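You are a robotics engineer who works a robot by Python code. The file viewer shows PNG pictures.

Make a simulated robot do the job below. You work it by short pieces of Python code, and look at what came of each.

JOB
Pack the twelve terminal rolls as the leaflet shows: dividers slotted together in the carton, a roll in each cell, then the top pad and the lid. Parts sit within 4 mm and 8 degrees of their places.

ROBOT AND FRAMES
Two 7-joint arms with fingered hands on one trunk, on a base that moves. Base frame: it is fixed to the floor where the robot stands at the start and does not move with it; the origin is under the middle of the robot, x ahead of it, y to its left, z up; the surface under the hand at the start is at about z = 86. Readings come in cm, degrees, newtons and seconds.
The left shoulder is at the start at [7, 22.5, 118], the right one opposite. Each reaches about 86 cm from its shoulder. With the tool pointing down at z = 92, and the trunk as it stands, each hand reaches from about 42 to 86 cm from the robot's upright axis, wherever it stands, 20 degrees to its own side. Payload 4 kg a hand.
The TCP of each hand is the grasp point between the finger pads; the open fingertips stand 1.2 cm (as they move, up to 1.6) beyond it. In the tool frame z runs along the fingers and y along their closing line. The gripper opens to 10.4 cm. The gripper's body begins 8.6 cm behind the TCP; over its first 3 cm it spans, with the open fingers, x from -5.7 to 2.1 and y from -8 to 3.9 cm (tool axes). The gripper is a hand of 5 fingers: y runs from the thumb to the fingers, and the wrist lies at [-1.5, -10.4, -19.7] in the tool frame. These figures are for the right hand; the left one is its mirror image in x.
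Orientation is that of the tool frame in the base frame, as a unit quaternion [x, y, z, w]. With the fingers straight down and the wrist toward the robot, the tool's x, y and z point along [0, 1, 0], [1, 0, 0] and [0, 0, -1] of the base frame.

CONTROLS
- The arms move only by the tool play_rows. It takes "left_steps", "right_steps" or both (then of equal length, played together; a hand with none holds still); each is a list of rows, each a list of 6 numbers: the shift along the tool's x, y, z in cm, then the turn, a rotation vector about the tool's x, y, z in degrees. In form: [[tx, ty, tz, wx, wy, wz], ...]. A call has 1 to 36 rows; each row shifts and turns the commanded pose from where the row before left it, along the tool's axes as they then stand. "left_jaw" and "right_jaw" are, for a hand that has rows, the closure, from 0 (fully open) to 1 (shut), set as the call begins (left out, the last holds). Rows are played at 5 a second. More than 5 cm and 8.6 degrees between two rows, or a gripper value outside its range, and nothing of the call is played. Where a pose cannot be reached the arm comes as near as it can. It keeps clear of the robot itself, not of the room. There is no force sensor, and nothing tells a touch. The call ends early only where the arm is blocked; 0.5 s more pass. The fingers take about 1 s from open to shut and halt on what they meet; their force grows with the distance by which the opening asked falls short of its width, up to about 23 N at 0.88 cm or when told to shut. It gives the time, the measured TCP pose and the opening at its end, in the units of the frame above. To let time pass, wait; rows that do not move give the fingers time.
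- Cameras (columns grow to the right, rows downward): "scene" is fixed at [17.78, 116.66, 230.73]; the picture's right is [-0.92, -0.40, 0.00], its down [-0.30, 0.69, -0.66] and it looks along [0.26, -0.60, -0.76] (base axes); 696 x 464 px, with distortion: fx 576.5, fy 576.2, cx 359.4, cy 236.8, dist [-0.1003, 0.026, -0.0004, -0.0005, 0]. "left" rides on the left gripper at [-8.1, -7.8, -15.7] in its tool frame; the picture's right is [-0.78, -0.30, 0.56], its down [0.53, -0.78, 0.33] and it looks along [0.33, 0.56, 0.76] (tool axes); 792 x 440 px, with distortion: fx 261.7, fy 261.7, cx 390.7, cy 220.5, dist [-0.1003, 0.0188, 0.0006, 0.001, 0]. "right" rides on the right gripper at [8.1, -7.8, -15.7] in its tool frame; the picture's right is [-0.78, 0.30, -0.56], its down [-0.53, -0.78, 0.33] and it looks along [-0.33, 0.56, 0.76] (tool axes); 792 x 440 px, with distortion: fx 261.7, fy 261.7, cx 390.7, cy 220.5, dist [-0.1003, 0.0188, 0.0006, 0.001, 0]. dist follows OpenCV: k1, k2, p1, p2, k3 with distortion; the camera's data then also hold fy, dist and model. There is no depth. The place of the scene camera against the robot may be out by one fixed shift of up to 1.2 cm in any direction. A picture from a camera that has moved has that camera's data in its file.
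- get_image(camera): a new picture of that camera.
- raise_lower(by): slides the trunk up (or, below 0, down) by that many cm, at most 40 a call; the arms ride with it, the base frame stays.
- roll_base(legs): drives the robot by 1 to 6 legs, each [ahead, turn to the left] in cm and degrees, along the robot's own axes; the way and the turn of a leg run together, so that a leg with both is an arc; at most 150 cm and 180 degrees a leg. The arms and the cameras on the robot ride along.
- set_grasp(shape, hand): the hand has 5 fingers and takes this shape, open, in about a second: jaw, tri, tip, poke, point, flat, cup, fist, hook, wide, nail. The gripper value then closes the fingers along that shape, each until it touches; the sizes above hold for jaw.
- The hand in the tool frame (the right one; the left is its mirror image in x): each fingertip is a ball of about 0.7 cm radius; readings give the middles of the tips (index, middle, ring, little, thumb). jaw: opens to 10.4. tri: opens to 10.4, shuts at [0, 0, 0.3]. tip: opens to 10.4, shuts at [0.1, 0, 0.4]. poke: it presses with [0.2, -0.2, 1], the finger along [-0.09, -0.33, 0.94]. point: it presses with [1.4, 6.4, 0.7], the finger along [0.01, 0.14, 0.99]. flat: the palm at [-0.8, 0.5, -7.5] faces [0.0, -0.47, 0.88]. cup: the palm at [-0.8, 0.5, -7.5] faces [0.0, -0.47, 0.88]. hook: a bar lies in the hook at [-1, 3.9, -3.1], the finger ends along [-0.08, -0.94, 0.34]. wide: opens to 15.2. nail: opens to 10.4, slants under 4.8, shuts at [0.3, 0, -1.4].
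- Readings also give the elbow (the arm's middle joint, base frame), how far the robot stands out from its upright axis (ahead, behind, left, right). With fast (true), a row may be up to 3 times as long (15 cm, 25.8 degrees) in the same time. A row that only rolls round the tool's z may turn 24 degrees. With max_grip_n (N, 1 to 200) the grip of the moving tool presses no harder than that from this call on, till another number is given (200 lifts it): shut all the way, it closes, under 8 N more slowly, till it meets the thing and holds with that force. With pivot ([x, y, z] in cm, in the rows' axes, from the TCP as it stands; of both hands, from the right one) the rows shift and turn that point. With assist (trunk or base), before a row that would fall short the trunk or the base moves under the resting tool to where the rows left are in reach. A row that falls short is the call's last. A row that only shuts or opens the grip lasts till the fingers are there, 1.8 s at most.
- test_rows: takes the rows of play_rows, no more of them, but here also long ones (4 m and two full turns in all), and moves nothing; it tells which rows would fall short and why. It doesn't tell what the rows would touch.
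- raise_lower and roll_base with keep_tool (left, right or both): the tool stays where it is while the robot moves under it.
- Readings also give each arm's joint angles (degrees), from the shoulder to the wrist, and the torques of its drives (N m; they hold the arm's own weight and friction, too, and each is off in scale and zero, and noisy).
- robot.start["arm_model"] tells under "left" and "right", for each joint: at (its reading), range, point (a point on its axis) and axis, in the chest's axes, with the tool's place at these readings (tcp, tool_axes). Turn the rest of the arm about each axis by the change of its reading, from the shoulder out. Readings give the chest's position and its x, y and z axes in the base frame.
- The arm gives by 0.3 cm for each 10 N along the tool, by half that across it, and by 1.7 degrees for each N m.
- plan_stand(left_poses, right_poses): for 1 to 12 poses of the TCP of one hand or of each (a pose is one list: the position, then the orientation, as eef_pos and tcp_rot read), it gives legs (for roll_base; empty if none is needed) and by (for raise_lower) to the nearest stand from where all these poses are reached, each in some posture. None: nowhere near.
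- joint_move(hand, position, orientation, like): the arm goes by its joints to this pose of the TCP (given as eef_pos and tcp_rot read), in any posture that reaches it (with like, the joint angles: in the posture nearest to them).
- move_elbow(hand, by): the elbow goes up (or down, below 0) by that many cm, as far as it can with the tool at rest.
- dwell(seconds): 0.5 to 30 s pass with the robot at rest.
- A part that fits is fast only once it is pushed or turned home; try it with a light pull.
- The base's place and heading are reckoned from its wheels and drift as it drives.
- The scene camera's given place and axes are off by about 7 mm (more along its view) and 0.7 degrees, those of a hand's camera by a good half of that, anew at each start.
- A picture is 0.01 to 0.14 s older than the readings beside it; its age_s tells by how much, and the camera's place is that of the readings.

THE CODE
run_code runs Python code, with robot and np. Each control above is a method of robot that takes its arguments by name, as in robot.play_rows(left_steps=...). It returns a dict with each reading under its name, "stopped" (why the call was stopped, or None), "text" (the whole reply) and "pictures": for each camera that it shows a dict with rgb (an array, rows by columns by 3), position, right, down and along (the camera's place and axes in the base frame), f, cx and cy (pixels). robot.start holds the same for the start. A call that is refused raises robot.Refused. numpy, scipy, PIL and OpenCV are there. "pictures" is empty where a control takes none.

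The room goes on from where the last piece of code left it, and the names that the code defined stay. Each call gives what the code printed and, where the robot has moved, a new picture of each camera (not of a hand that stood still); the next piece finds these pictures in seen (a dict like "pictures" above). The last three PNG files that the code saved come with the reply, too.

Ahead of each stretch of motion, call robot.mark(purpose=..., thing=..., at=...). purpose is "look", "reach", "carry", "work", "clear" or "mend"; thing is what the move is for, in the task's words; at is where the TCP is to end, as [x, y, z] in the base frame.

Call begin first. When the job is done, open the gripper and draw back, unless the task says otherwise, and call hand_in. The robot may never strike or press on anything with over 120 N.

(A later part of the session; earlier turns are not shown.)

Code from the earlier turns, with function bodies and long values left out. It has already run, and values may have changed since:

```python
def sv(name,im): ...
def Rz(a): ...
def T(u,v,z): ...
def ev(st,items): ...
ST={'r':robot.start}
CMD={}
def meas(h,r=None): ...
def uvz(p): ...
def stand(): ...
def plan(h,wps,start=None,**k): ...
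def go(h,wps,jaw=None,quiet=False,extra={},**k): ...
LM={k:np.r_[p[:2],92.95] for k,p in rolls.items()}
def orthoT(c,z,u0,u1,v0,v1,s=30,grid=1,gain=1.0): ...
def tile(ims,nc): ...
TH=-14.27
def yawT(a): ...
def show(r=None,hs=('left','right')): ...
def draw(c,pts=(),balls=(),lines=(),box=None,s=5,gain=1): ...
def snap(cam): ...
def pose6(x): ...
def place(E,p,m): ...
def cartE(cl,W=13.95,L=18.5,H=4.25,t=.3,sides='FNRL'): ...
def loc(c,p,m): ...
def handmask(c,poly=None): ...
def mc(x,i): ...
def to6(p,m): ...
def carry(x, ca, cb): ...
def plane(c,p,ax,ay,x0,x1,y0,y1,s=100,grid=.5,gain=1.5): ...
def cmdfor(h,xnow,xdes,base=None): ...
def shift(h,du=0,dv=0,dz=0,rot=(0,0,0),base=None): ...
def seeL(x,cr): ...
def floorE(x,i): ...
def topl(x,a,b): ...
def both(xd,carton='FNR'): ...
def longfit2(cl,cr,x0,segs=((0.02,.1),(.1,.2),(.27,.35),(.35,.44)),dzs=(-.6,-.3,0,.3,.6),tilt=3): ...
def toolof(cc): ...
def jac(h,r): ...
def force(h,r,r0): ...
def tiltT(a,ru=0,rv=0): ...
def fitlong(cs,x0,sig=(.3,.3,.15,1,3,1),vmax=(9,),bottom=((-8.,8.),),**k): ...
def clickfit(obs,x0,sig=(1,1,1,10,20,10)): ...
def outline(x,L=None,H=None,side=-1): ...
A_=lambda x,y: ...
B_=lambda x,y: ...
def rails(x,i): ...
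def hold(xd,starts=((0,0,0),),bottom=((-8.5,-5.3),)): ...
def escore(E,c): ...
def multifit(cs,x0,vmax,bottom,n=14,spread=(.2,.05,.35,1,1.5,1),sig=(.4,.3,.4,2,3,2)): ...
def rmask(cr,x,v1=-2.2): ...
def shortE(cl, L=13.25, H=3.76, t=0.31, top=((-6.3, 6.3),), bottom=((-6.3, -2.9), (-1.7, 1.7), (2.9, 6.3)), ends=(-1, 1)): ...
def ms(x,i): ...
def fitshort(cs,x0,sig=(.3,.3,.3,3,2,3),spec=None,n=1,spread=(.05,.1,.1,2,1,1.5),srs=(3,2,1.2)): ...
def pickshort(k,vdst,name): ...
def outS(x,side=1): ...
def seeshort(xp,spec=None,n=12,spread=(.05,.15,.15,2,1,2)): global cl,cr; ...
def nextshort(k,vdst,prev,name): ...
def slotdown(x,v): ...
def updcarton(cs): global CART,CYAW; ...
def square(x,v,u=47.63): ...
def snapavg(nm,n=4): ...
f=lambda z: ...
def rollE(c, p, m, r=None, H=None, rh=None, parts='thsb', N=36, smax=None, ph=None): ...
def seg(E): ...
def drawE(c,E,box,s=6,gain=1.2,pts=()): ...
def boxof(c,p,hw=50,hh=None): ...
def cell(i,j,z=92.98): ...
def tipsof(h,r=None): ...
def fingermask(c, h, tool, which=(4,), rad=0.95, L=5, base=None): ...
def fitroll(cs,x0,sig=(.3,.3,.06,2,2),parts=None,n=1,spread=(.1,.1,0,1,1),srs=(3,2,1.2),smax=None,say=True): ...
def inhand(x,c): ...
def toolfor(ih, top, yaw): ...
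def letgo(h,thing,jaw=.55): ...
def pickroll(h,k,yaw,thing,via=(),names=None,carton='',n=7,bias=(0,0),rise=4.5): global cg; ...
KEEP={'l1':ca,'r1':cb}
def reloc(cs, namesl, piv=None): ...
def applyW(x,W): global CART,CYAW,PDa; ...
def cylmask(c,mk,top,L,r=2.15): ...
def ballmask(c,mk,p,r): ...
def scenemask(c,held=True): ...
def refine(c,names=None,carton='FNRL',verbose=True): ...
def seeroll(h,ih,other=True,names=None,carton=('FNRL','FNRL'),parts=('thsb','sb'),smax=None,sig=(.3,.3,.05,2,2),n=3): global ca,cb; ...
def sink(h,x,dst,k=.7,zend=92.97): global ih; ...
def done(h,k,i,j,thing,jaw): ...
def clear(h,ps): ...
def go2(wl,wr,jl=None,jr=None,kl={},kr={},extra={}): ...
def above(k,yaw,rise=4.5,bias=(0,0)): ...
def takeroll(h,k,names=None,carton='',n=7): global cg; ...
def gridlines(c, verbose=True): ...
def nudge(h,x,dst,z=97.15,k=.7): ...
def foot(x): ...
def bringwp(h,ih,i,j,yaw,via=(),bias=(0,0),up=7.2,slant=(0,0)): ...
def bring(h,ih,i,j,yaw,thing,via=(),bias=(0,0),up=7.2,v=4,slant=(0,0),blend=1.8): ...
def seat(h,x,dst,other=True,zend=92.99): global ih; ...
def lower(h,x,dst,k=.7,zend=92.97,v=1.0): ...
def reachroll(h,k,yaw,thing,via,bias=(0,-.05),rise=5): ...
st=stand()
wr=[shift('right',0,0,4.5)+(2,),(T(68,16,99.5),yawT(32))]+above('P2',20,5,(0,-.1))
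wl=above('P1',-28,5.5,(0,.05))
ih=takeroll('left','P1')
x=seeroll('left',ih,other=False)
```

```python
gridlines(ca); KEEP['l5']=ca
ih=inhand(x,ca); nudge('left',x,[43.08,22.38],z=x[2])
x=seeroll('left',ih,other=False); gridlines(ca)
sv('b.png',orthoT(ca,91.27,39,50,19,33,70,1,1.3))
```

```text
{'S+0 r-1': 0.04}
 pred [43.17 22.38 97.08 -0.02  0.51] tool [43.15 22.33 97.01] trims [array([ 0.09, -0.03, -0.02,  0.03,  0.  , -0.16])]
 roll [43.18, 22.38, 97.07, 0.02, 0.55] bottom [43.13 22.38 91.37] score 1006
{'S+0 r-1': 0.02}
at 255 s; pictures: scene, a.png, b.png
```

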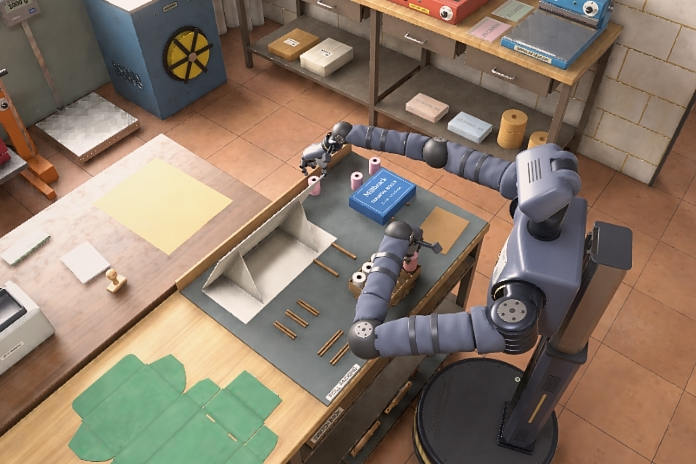

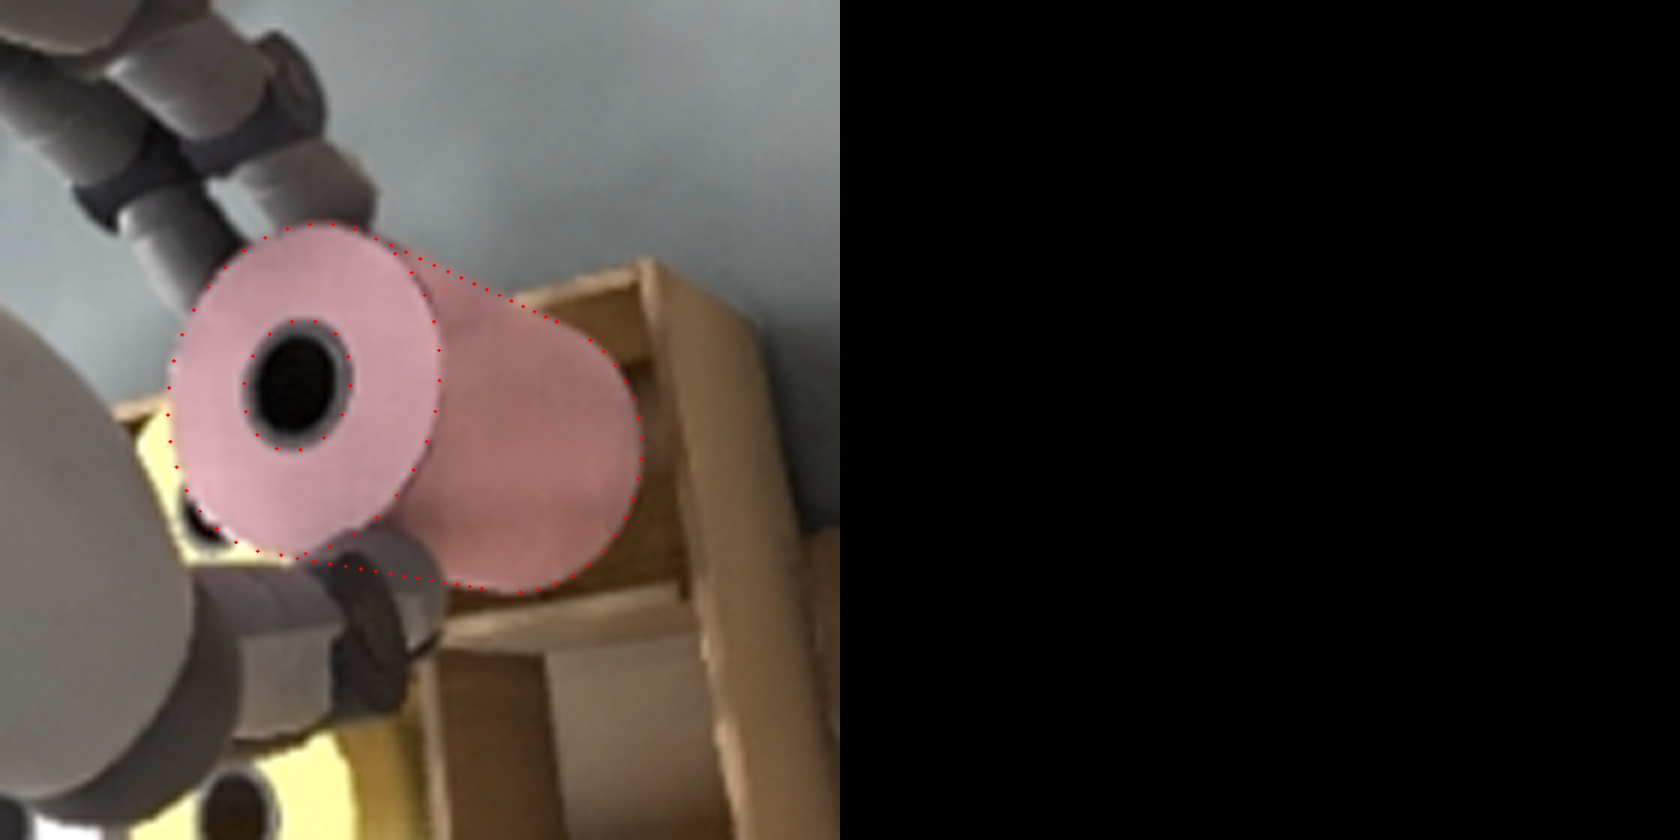

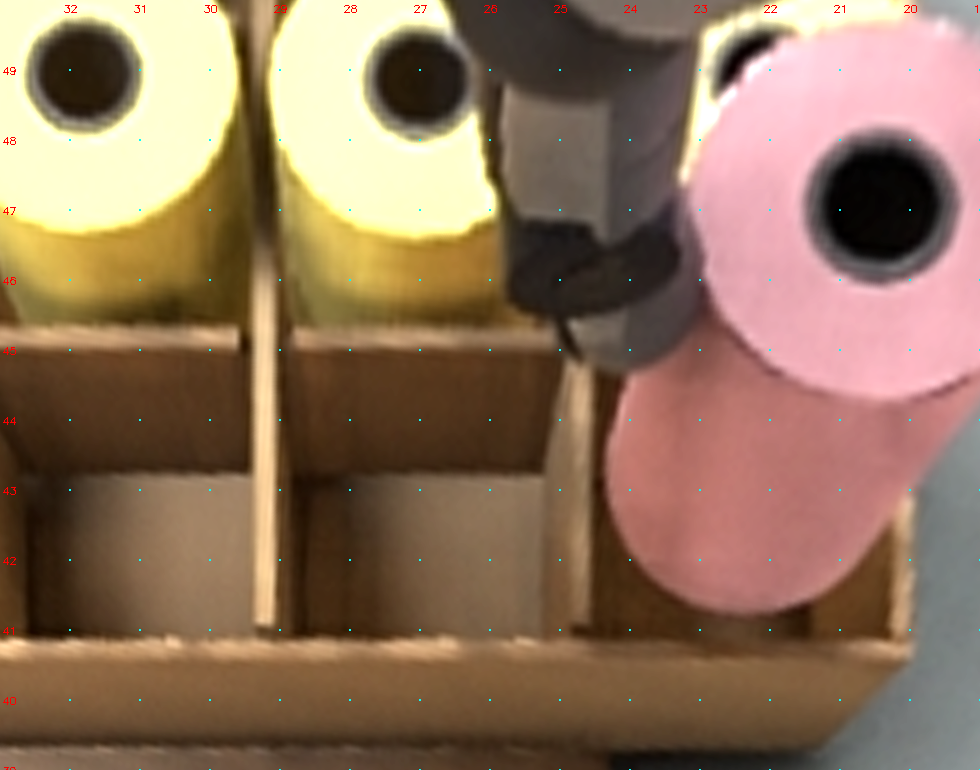

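```python
ih=inhand(x,ca); lower('left',x,[43.05,22.38],zend=92.92)
xs=seeroll('left',ih,other=False,parts=('th',),sig=(.3,.3,.05,.3,.3)); KEEP['l6']=ca
```

```text
t 256.3 err [ 0.09 -0.03 -0.34] F [ 1.46 -1.38 -0.04]
 pred [43.23 22.19 92.84 -0.09  0.26] tool [43.2  22.15 92.79] trims [array([ 0.04, -0.15, -0.04,  0.09, -0.04,  0.02])]
 roll [43.22, 22.17, 92.83, 0.26, -0.42] bottom [43.27 22.2  87.13] score 759
at 256 s; pictures: scene, left, a.png
```

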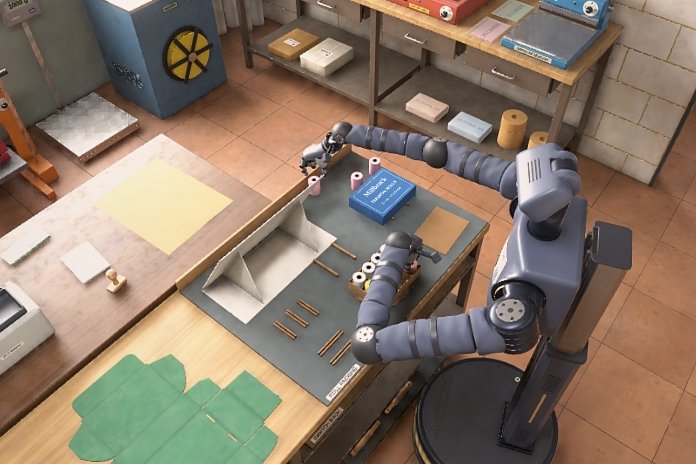

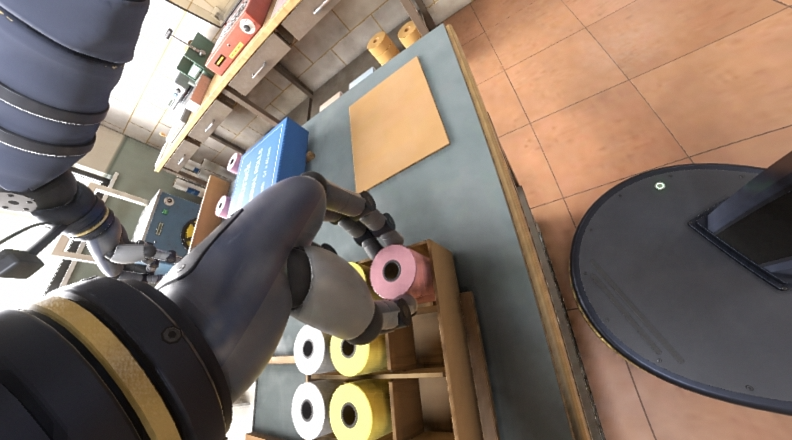

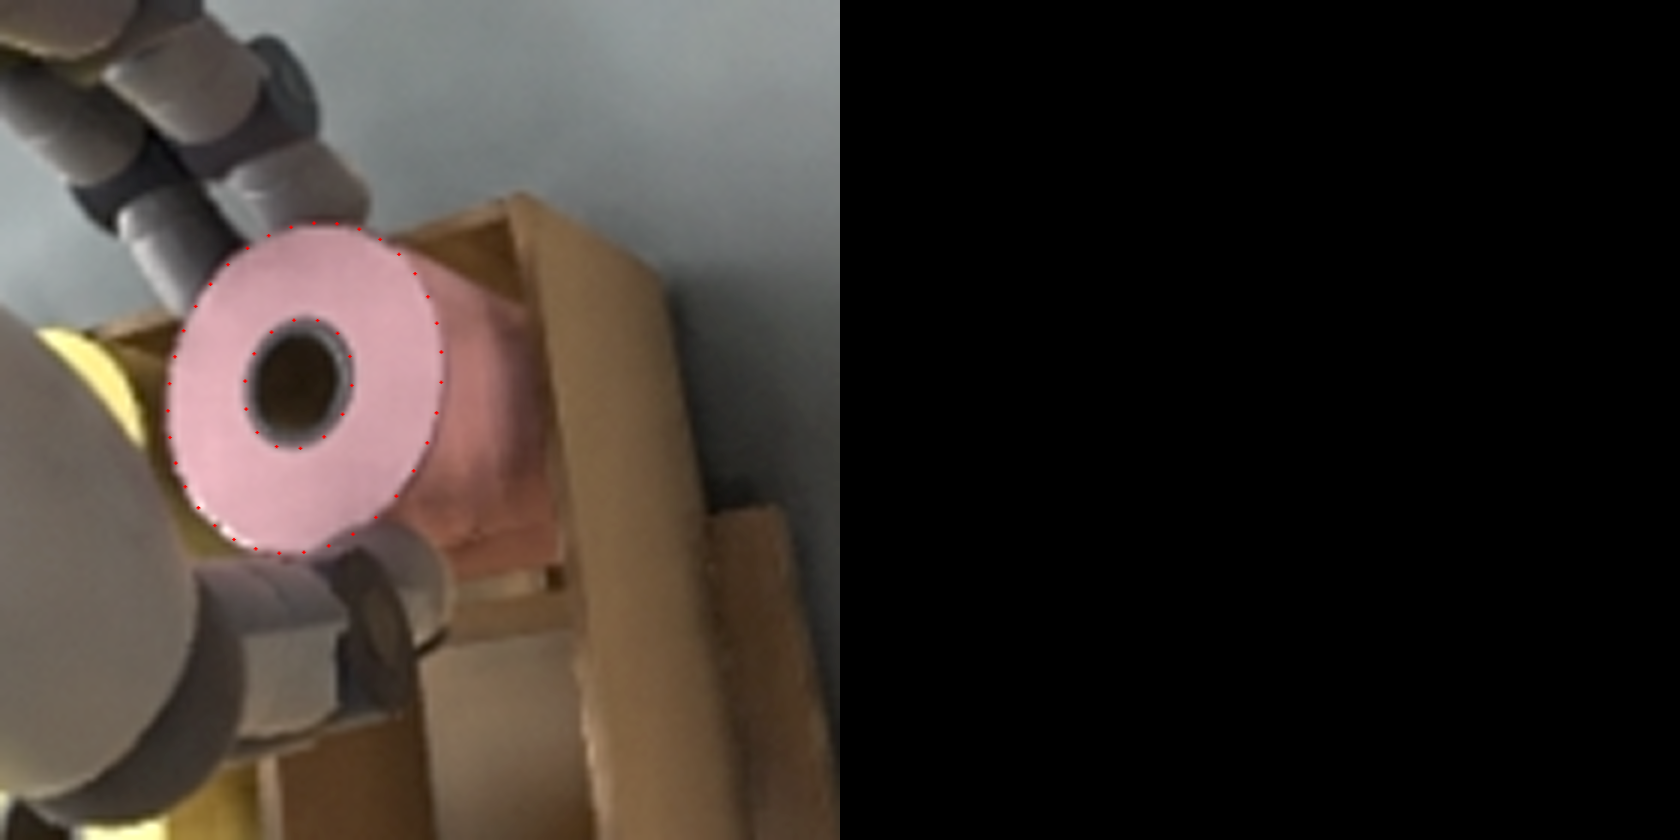

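```python
done('left','P1',-1,-1.5,'pink roll',.55)
robot.mark(purpose='clear',thing='pink roll',at=T(52,53,102).tolist())
go('left',[shift('left',0,0,5)+(2,),(T(52,53,102),yawT(-76))],blend=2.5,quiet=True)
robot.mark(purpose='reach',thing='pink roll',at=(LM['P2']-[0,0,.4]).tolist())
ih=takeroll('right','P2')
dst=bring('right',ih,-1,-.5,45,'pink roll',via=[(T(68,16,101),yawT(32))],bias=(.04,-.03),slant=(-2,-.5),up=6.8)
x=seeroll('right',ih,parts=('thsb','thsb')); gridlines(ca); gridlines(cb);
```

```text
roll [90.6, 12.49, 92.73, 0.0, 0.0] bottom [90.6  12.49 87.03] score 1298
 off [ 0.02  0.22 -2.08]
 width 3.56 [[0.02, 2.41, 0.37], [0.04, -2.53, 0.31]]
 roll [90.47, 12.71, 92.73, 0.27, 0.22] bottom [90.44 12.74 87.03] score 857
 in hand [ 0.05 -0.17 -0.59]
stand clearance (4.3, 0, 60, (8.1, -7.8, -15.7))
cell [43.03 26.94 92.98]
 pred [43.11 26.85 97.29 -0.1  -0.  ] tool [43.26 26.94 96.7 ] trims [array([-0.12, -0.03, -0.05,  0.05, -0.08, -0.01]), array([ 0.06, -0.08, -0.03,  0.08,  0.05, -0.06])]
 roll [43.12, 26.89, 97.12, 0.08, 0.21] bottom [43.1  26.89 91.42] score 888
 roll [43.04, 26.88, 97.23, 0.16, -0.09] bottom [43.05 26.89 91.53] score 1760
{'L-1 c+0.5': 0.06, 'L-1 c+1.5': 0.04, 'S+1 r-1': -0.06}
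{'S+0 r-1': -0.08, 'S+1 r-1': -0.16}
at 267 s; pictures: scene, right, left, c.png, a.png
```

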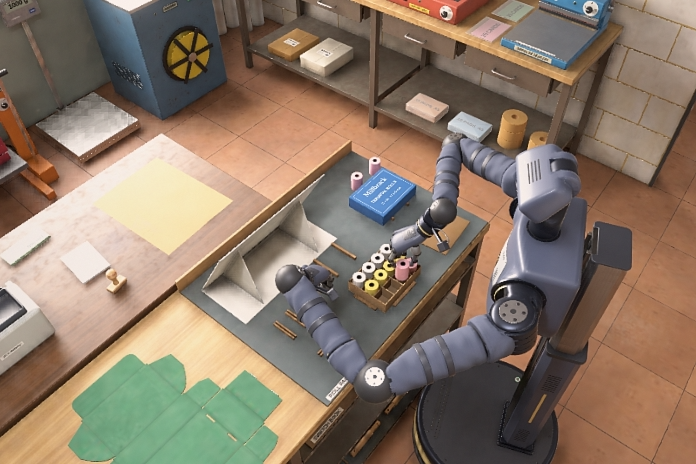

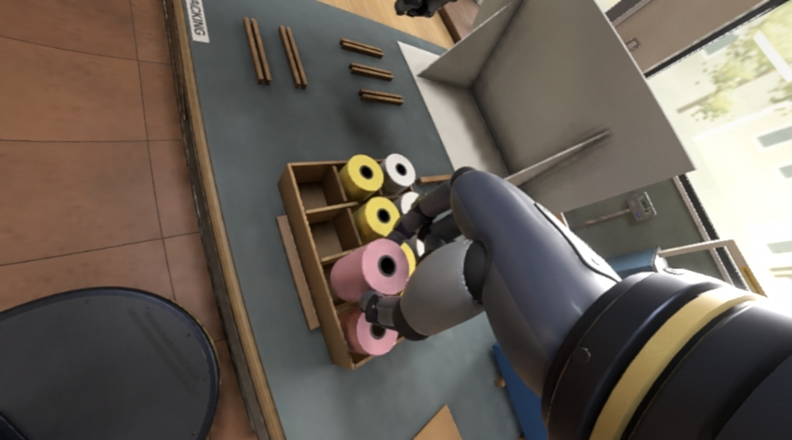

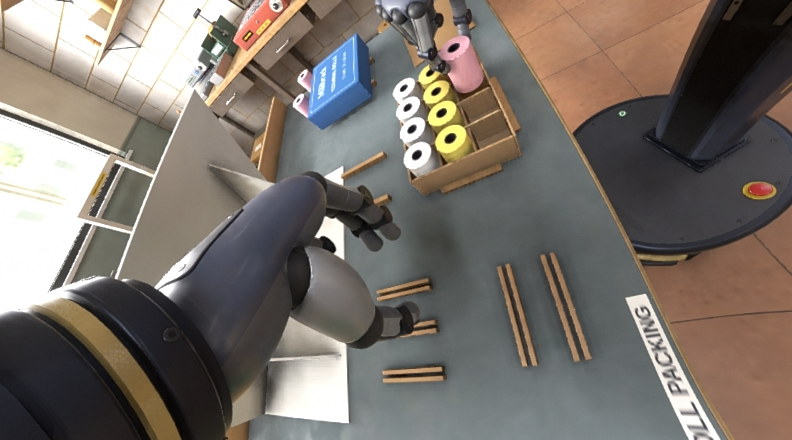

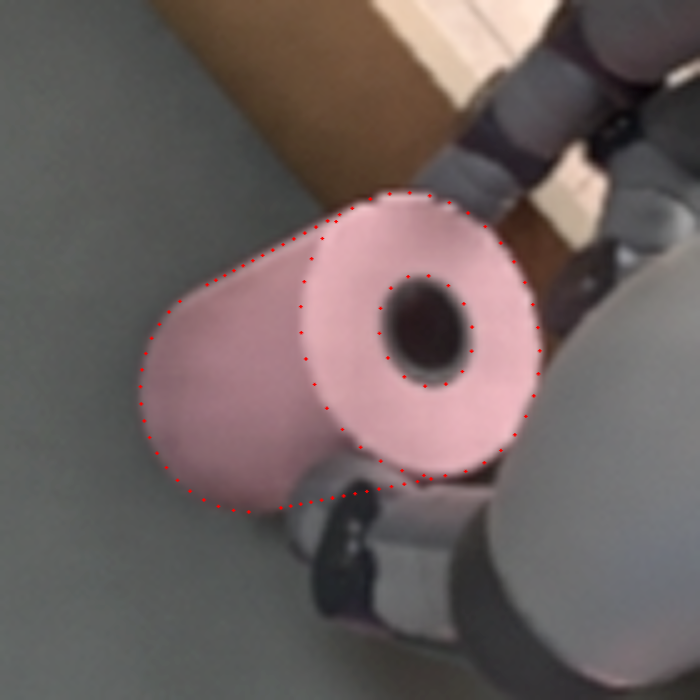

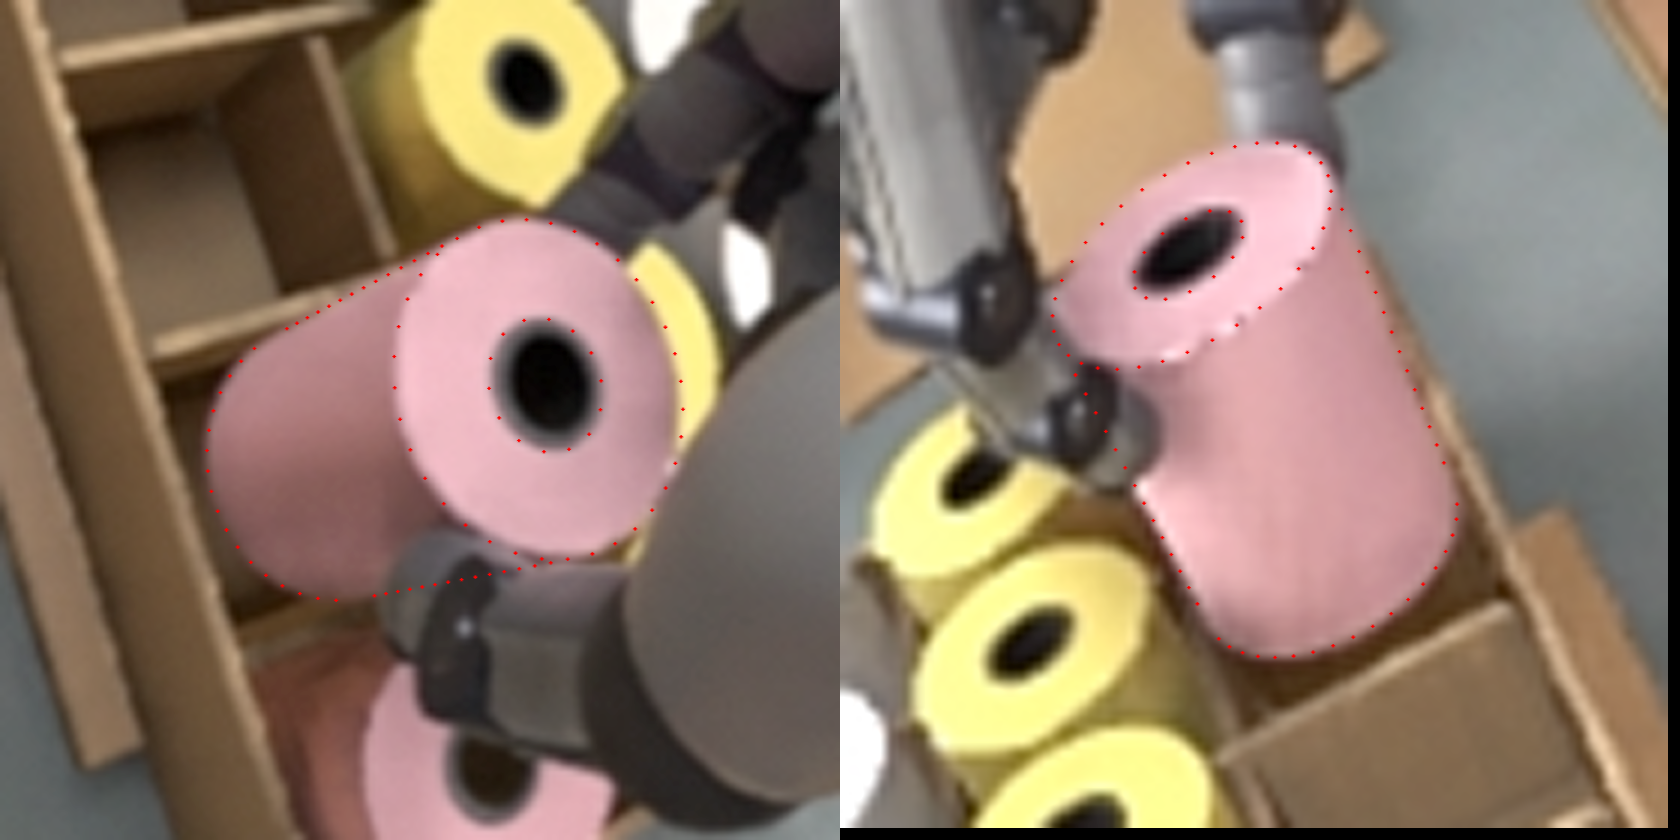

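```python
xs=seat('right',x,[43.05,26.9],zend=92.97)
assert abs(xs[2]-92.98)<.2
done('right','P2',-1,-.5,'pink roll',.58)
reachroll('right','P3',12,'pink roll',[(T(62,14,99.5),yawT(28))],bias=(-.03,-.12))
ih=takeroll('right','P3')
dst=bring('right',ih,-1,.5,45,'pink roll',bias=(.04,-.05),up=7)
x=seeroll('right',ih,parts=('thsb','thsb')); gridlines(ca); gridlines(cb);
```

```text
t 268.8 err [ 0.14 -0.16 -0.04] F [ 1.29  1.83 -0.78]
 pred [43.01 26.97 93.17  0.21 -0.1 ] tool [43.22 27.03 92.64] trims [array([-0.01, -0.05, -0.1 ,  0.06, -0.02, -0.02]), array([ 0.04, -0.11, -0.01,  0.06,  0.09, -0.03])]
 roll [43.05, 26.94, 93.18, -0.04, -0.05] bottom [43.06 26.93 87.48] score 1169
Traceback (most recent call last):
  File "code118", line 2, in <module>
    assert abs(xs[2]-92.98)<.2
           ^^^^^^^^^^^^^^^^^^^
AssertionError
at 269 s; pictures: scene, right, a.png
```

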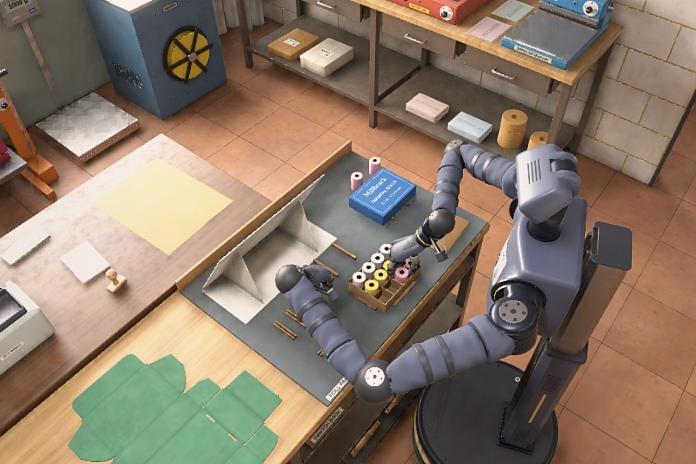

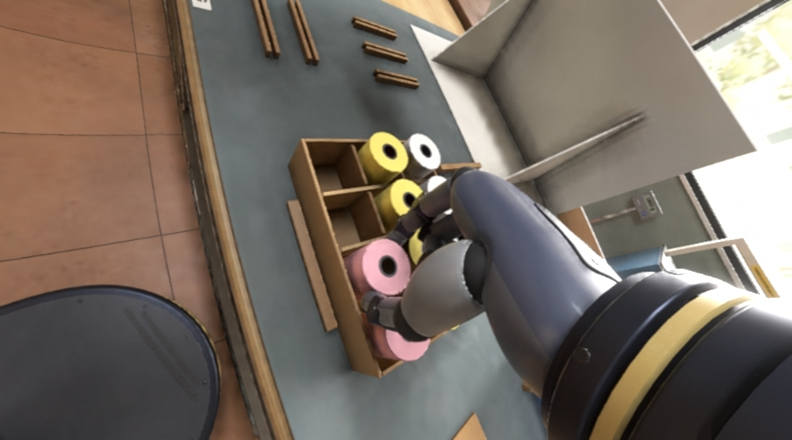

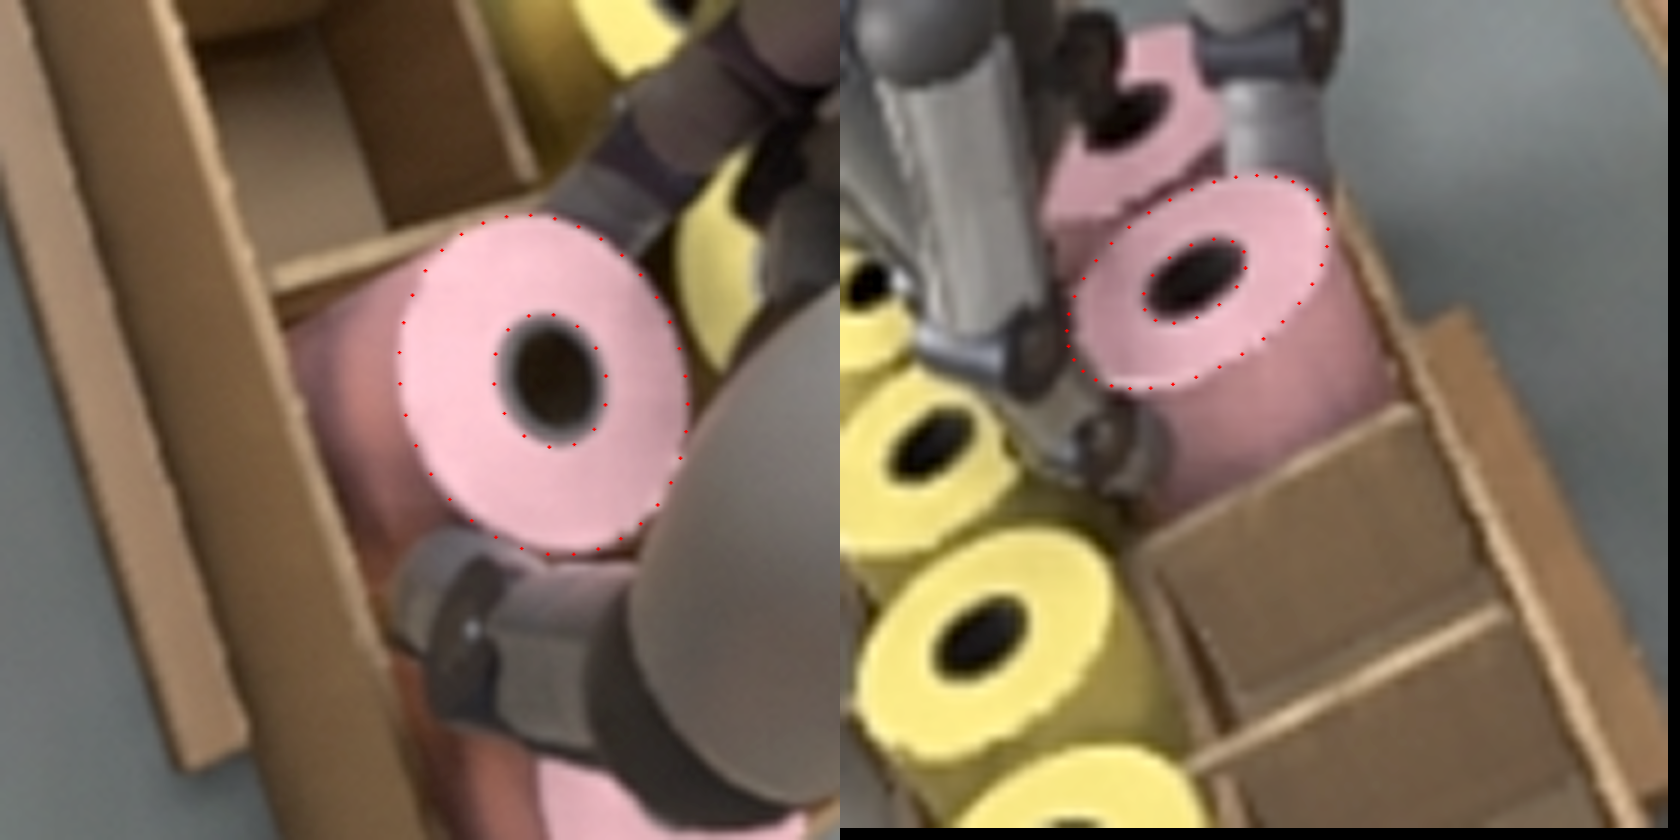

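```python
go('right',[shift('right',0,0,-.22)],n=1,quiet=True)
done('right','P2',-1,-.5,'pink roll',.58)
reachroll('right','P3',12,'pink roll',[(T(62,14,99.5),yawT(28))],bias=(-.03,-.12))
ih=takeroll('right','P3')
dst=bring('right',ih,-1,.5,45,'pink roll',bias=(.04,-.05),up=7)
x=seeroll('right',ih,parts=('thsb','thsb')); gridlines(ca); gridlines(cb);
```

```text
stand clearance (11.7, 36, 60, (0.9, 3.4, -8))
 roll [80.12, 1.76, 92.72, 0.0, 0.0] bottom [80.12  1.76 87.02] score 1164
 off [-0.05  0.09 -1.99]
 width 3.67 [[0.06, 2.44, 0.39], [0.01, -2.58, 0.29]]
 roll [79.95, 1.76, 92.72, 0.25, 0.17] bottom [79.93  1.78 87.02] score 849
 in hand [ 0.06 -0.14 -0.37]
stand clearance (9.7, 25, 60, (0.9, 3.4, -8))
cell [43.02 31.5  92.98]
 pred [42.99 31.48 97.27 -0.22  0.02] tool [43.13 31.54 96.89] trims [array([-0.03,  0.02,  0.  , -0.01, -0.05, -0.04]), array([ 0.04,  0.02, -0.05,  0.02, -0.01, -0.02])]
 roll [42.99, 31.5, 97.17, 0.23, 0.27] bottom [42.96 31.52 91.47] score 840
 roll [42.96, 31.49, 97.21, 0.32, 0.04] bottom [42.95 31.53 91.51] score 1837
{'L-1 c+1.5': 0.04}
{'S+1 r-1': -0.14}
at 281 s; pictures: scene, right, c.png, a.png
```

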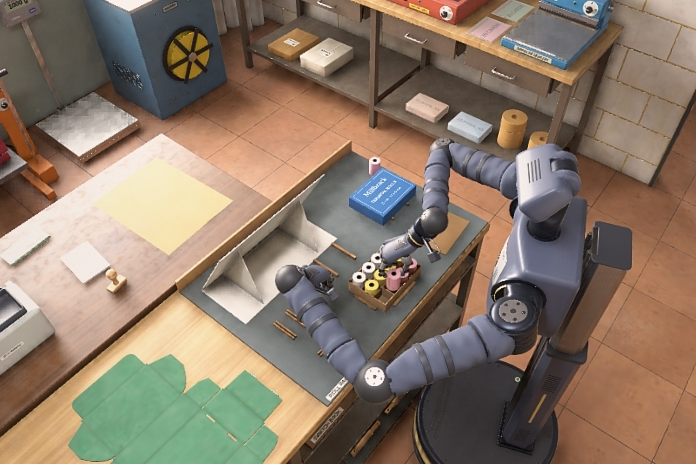

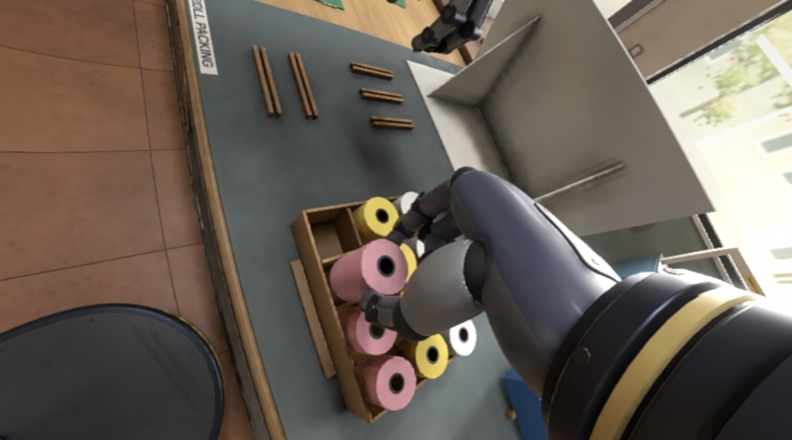

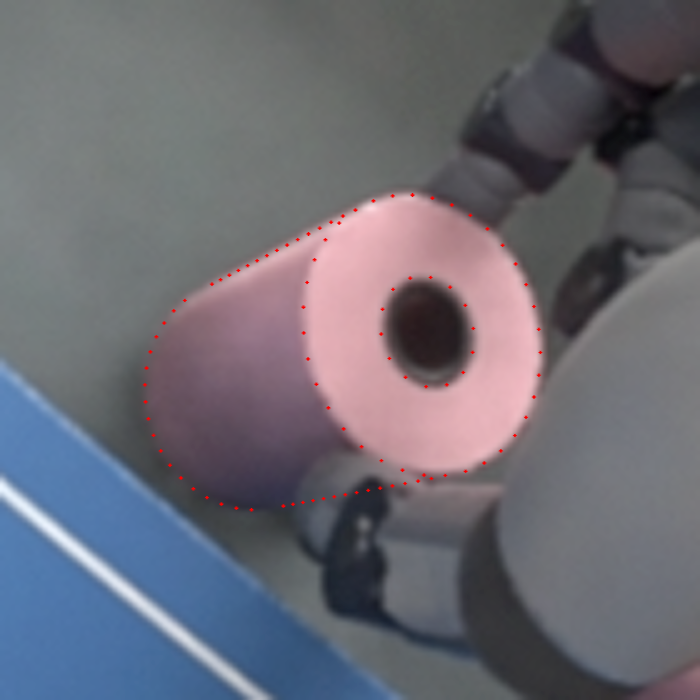

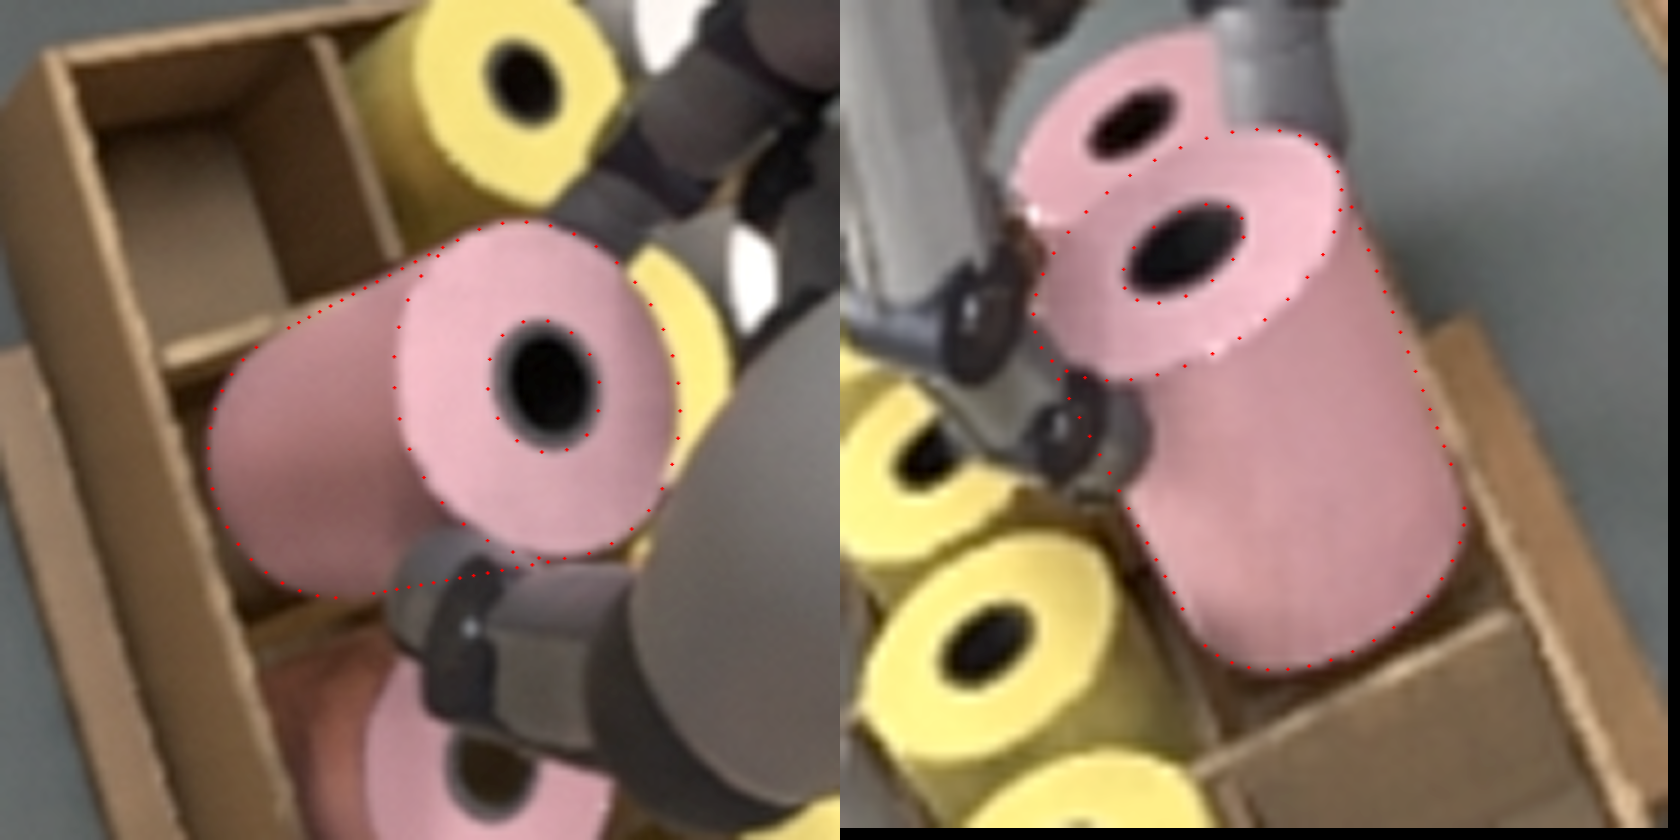

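```python
xs=seat('right',x,[43.04,31.44],zend=92.88)
assert abs(xs[2]-92.98)<.16
done('right','P3',-1,.5,'pink roll',.58)
reachroll('right','P4',10,'pink roll',[(T(62,11,99.5),yawT(28))],bias=(-.03,-.1))
KEEP['r5']=refine(snap('right'),carton='',verbose=False)
ih=takeroll('right','P4')
dst=bring('right',ih,-1,1.5,45,'pink roll',bias=(-.02,.05),up=7.2)
x=seeroll('right',ih,parts=('thsb','thsb')); gridlines(ca); gridlines(cb);
```

```text
t 282.6 err [ 0.09 -0.08 -0.17] F [ 1.1   1.88 -1.52]
 pred [43.06 31.44 92.94  0.18  0.03] tool [43.24 31.48 92.62] trims [array([-0.01,  0.03, -0.04, -0.03, -0.02, -0.13]), array([ 0.02, -0.01, -0.04,  0.  ,  0.04, -0.02])]
 roll [43.06, 31.42, 92.95, 0.17, -0.44] bottom [43.1  31.44 87.25] score 1183
stand clearance (14.1, 31, 60, (0.9, 3.4, -8))
 roll [80.07, -8.5, 92.72, 0.0, 0.0] bottom [80.07 -8.5  87.02] score 1039
 off [-0.02  0.12 -2.06]
 width 3.68 [[-0.01, 2.47, 0.45], [-0.04, -2.63, 0.33]]
 roll [80.09, -8.52, 92.71, 0.42, 0.19] bottom [80.07 -8.48 87.01] score 824
 in hand [-0.03 -0.11 -0.54]
stand clearance (12.1, 29, 60, (0.9, 3.4, -8))
cell [43.02 36.06 92.98]
 pred [43.16 36.06 97.39 -0.    0.04] tool [43.21 36.16 96.85] trims [array([-0.04,  0.01,  0.02,  0.02, -0.06,  0.01]), array([ 0.03,  0.03, -0.02, -0.05,  0.06,  0.01])]
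 roll [43.23, 36.07, 97.26, -0.27, 0.97] bottom [43.14 36.05 91.56] score 857
 roll [43.19, 36.07, 97.31, -0.17, 0.71] bottom [43.11 36.05 91.61] score 1969
{}
{}
at 295 s; pictures: scene, right, c.png, a.png
```

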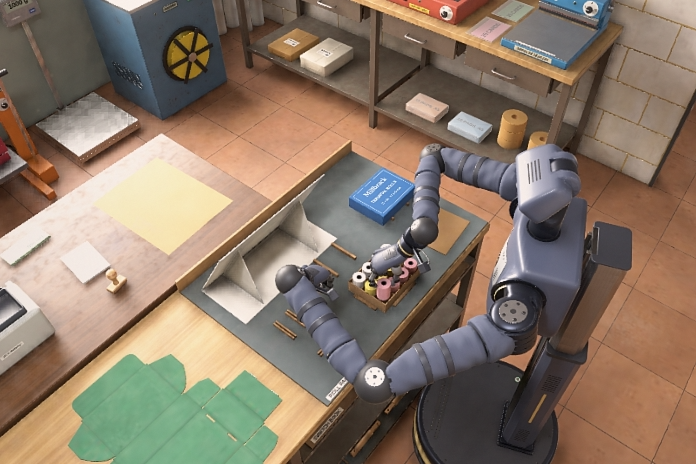

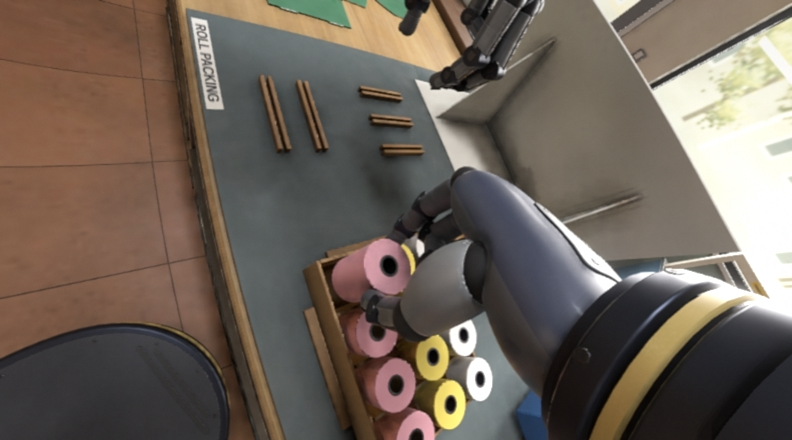

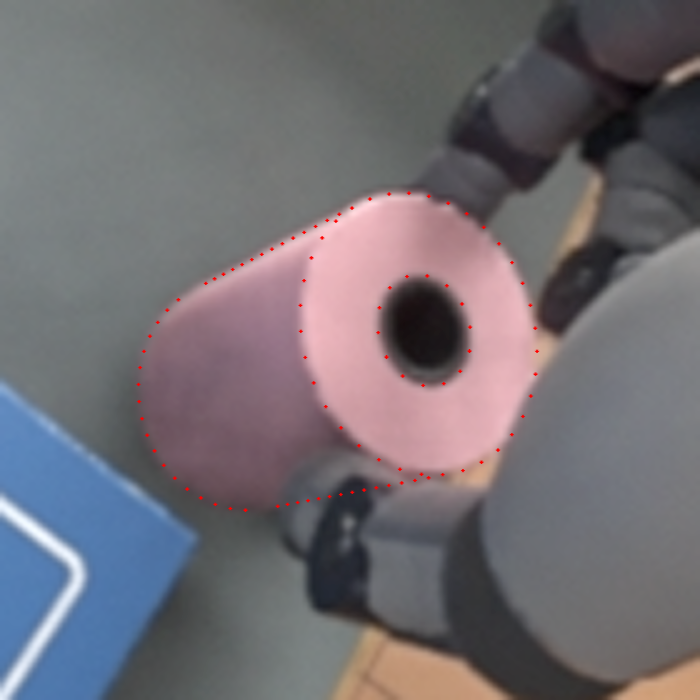

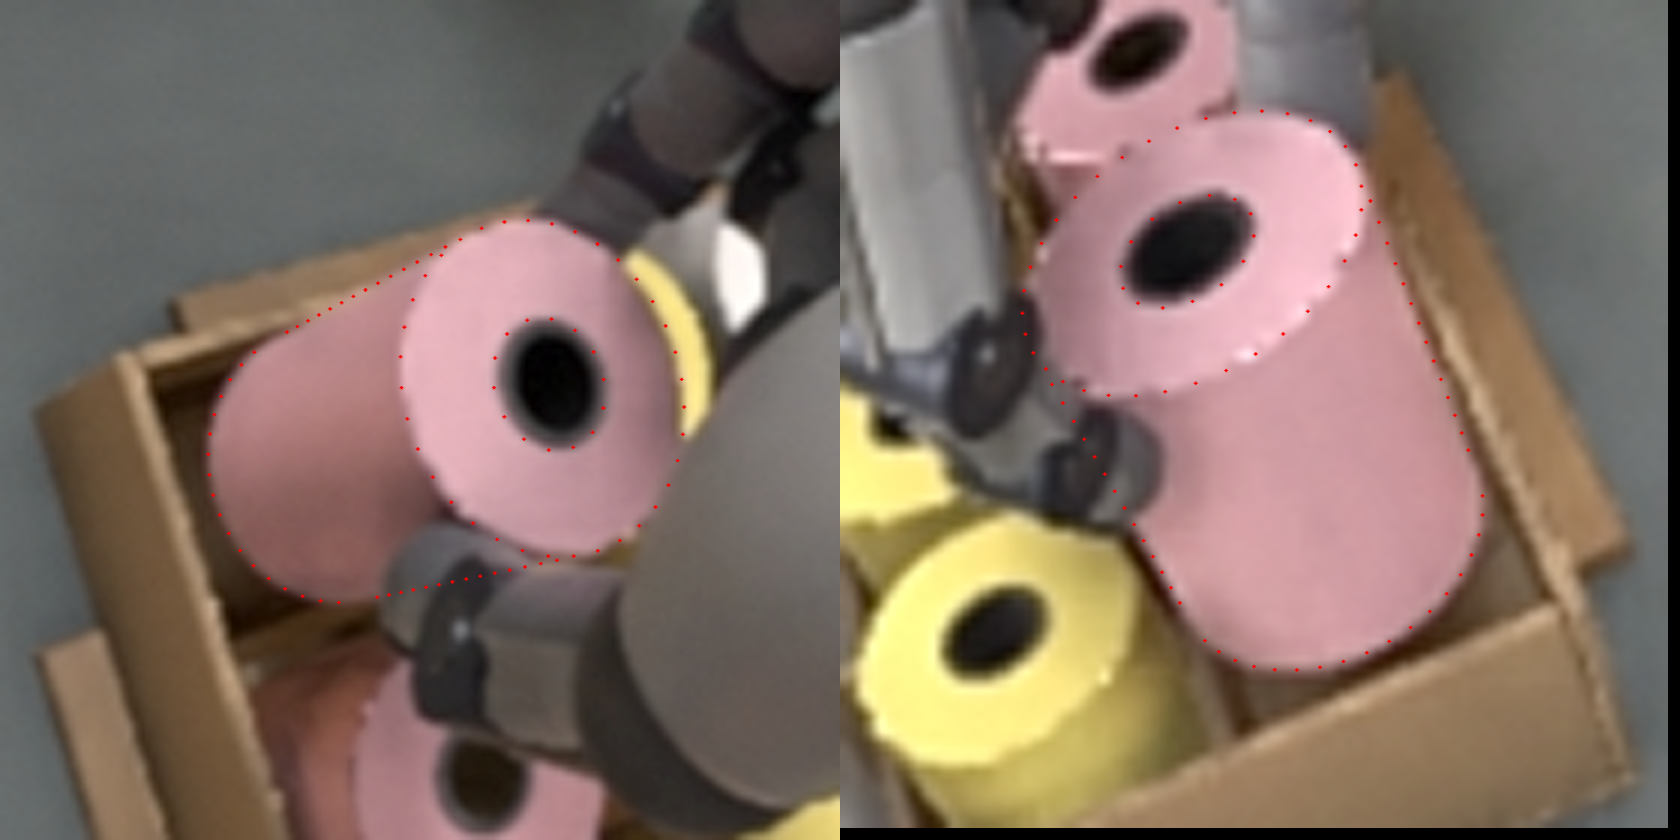

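```python
xs=seat('right',x,[43.04,36.02],zend=92.9); KEEP['l7']=cb
sv('b.png',tile([draw(KEEP['l6'],box=(330,40,480,210),s=5),draw(KEEP['l2'],box=(480,0,690,110),s=5)],2))
print({k:uvz(c['position']).round(1).tolist() for k,c in KEEP.items()})
```

```text
t 297.0 err [ 0.01 -0.15 -0.05] F [ 1.25  1.57 -2.06]
 pred [43.01 35.94 92.94 -0.17  0.04] tool [43.04 36.03 92.48] trims [array([ 0.02, -0.04,  0.01,  0.04,  0.01, -0.02]), array([ 0.01, -0.02, -0.02,  0.02,  0.04, -0.03])]
 roll [42.97, 35.94, 93.0, -0.16, 0.11] bottom [42.96 35.92 87.3 ] score 1116
{'l1': [41.3, 31.4, 112.8], 'r1': [50.3, 10.7, 133.7], 'l2': [41.5, 31.4, 108.4], 'l3': [43.3, 57.2, 117.6], 'r3': [50.2, 10.6, 133.8], 'r4': [41.3, 22.5, 108.1], 'l4': [43.2, 57.3, 117.6], 'l5': [33.3, 27.4, 112.7], 'l6': [32.9, 27.4, 108.1], 'r5': [71.2, -2.4, 110.4], 'l7': [42.3, 58.6, 117.4]}
at 297 s; pictures: scene, right, a.png
```

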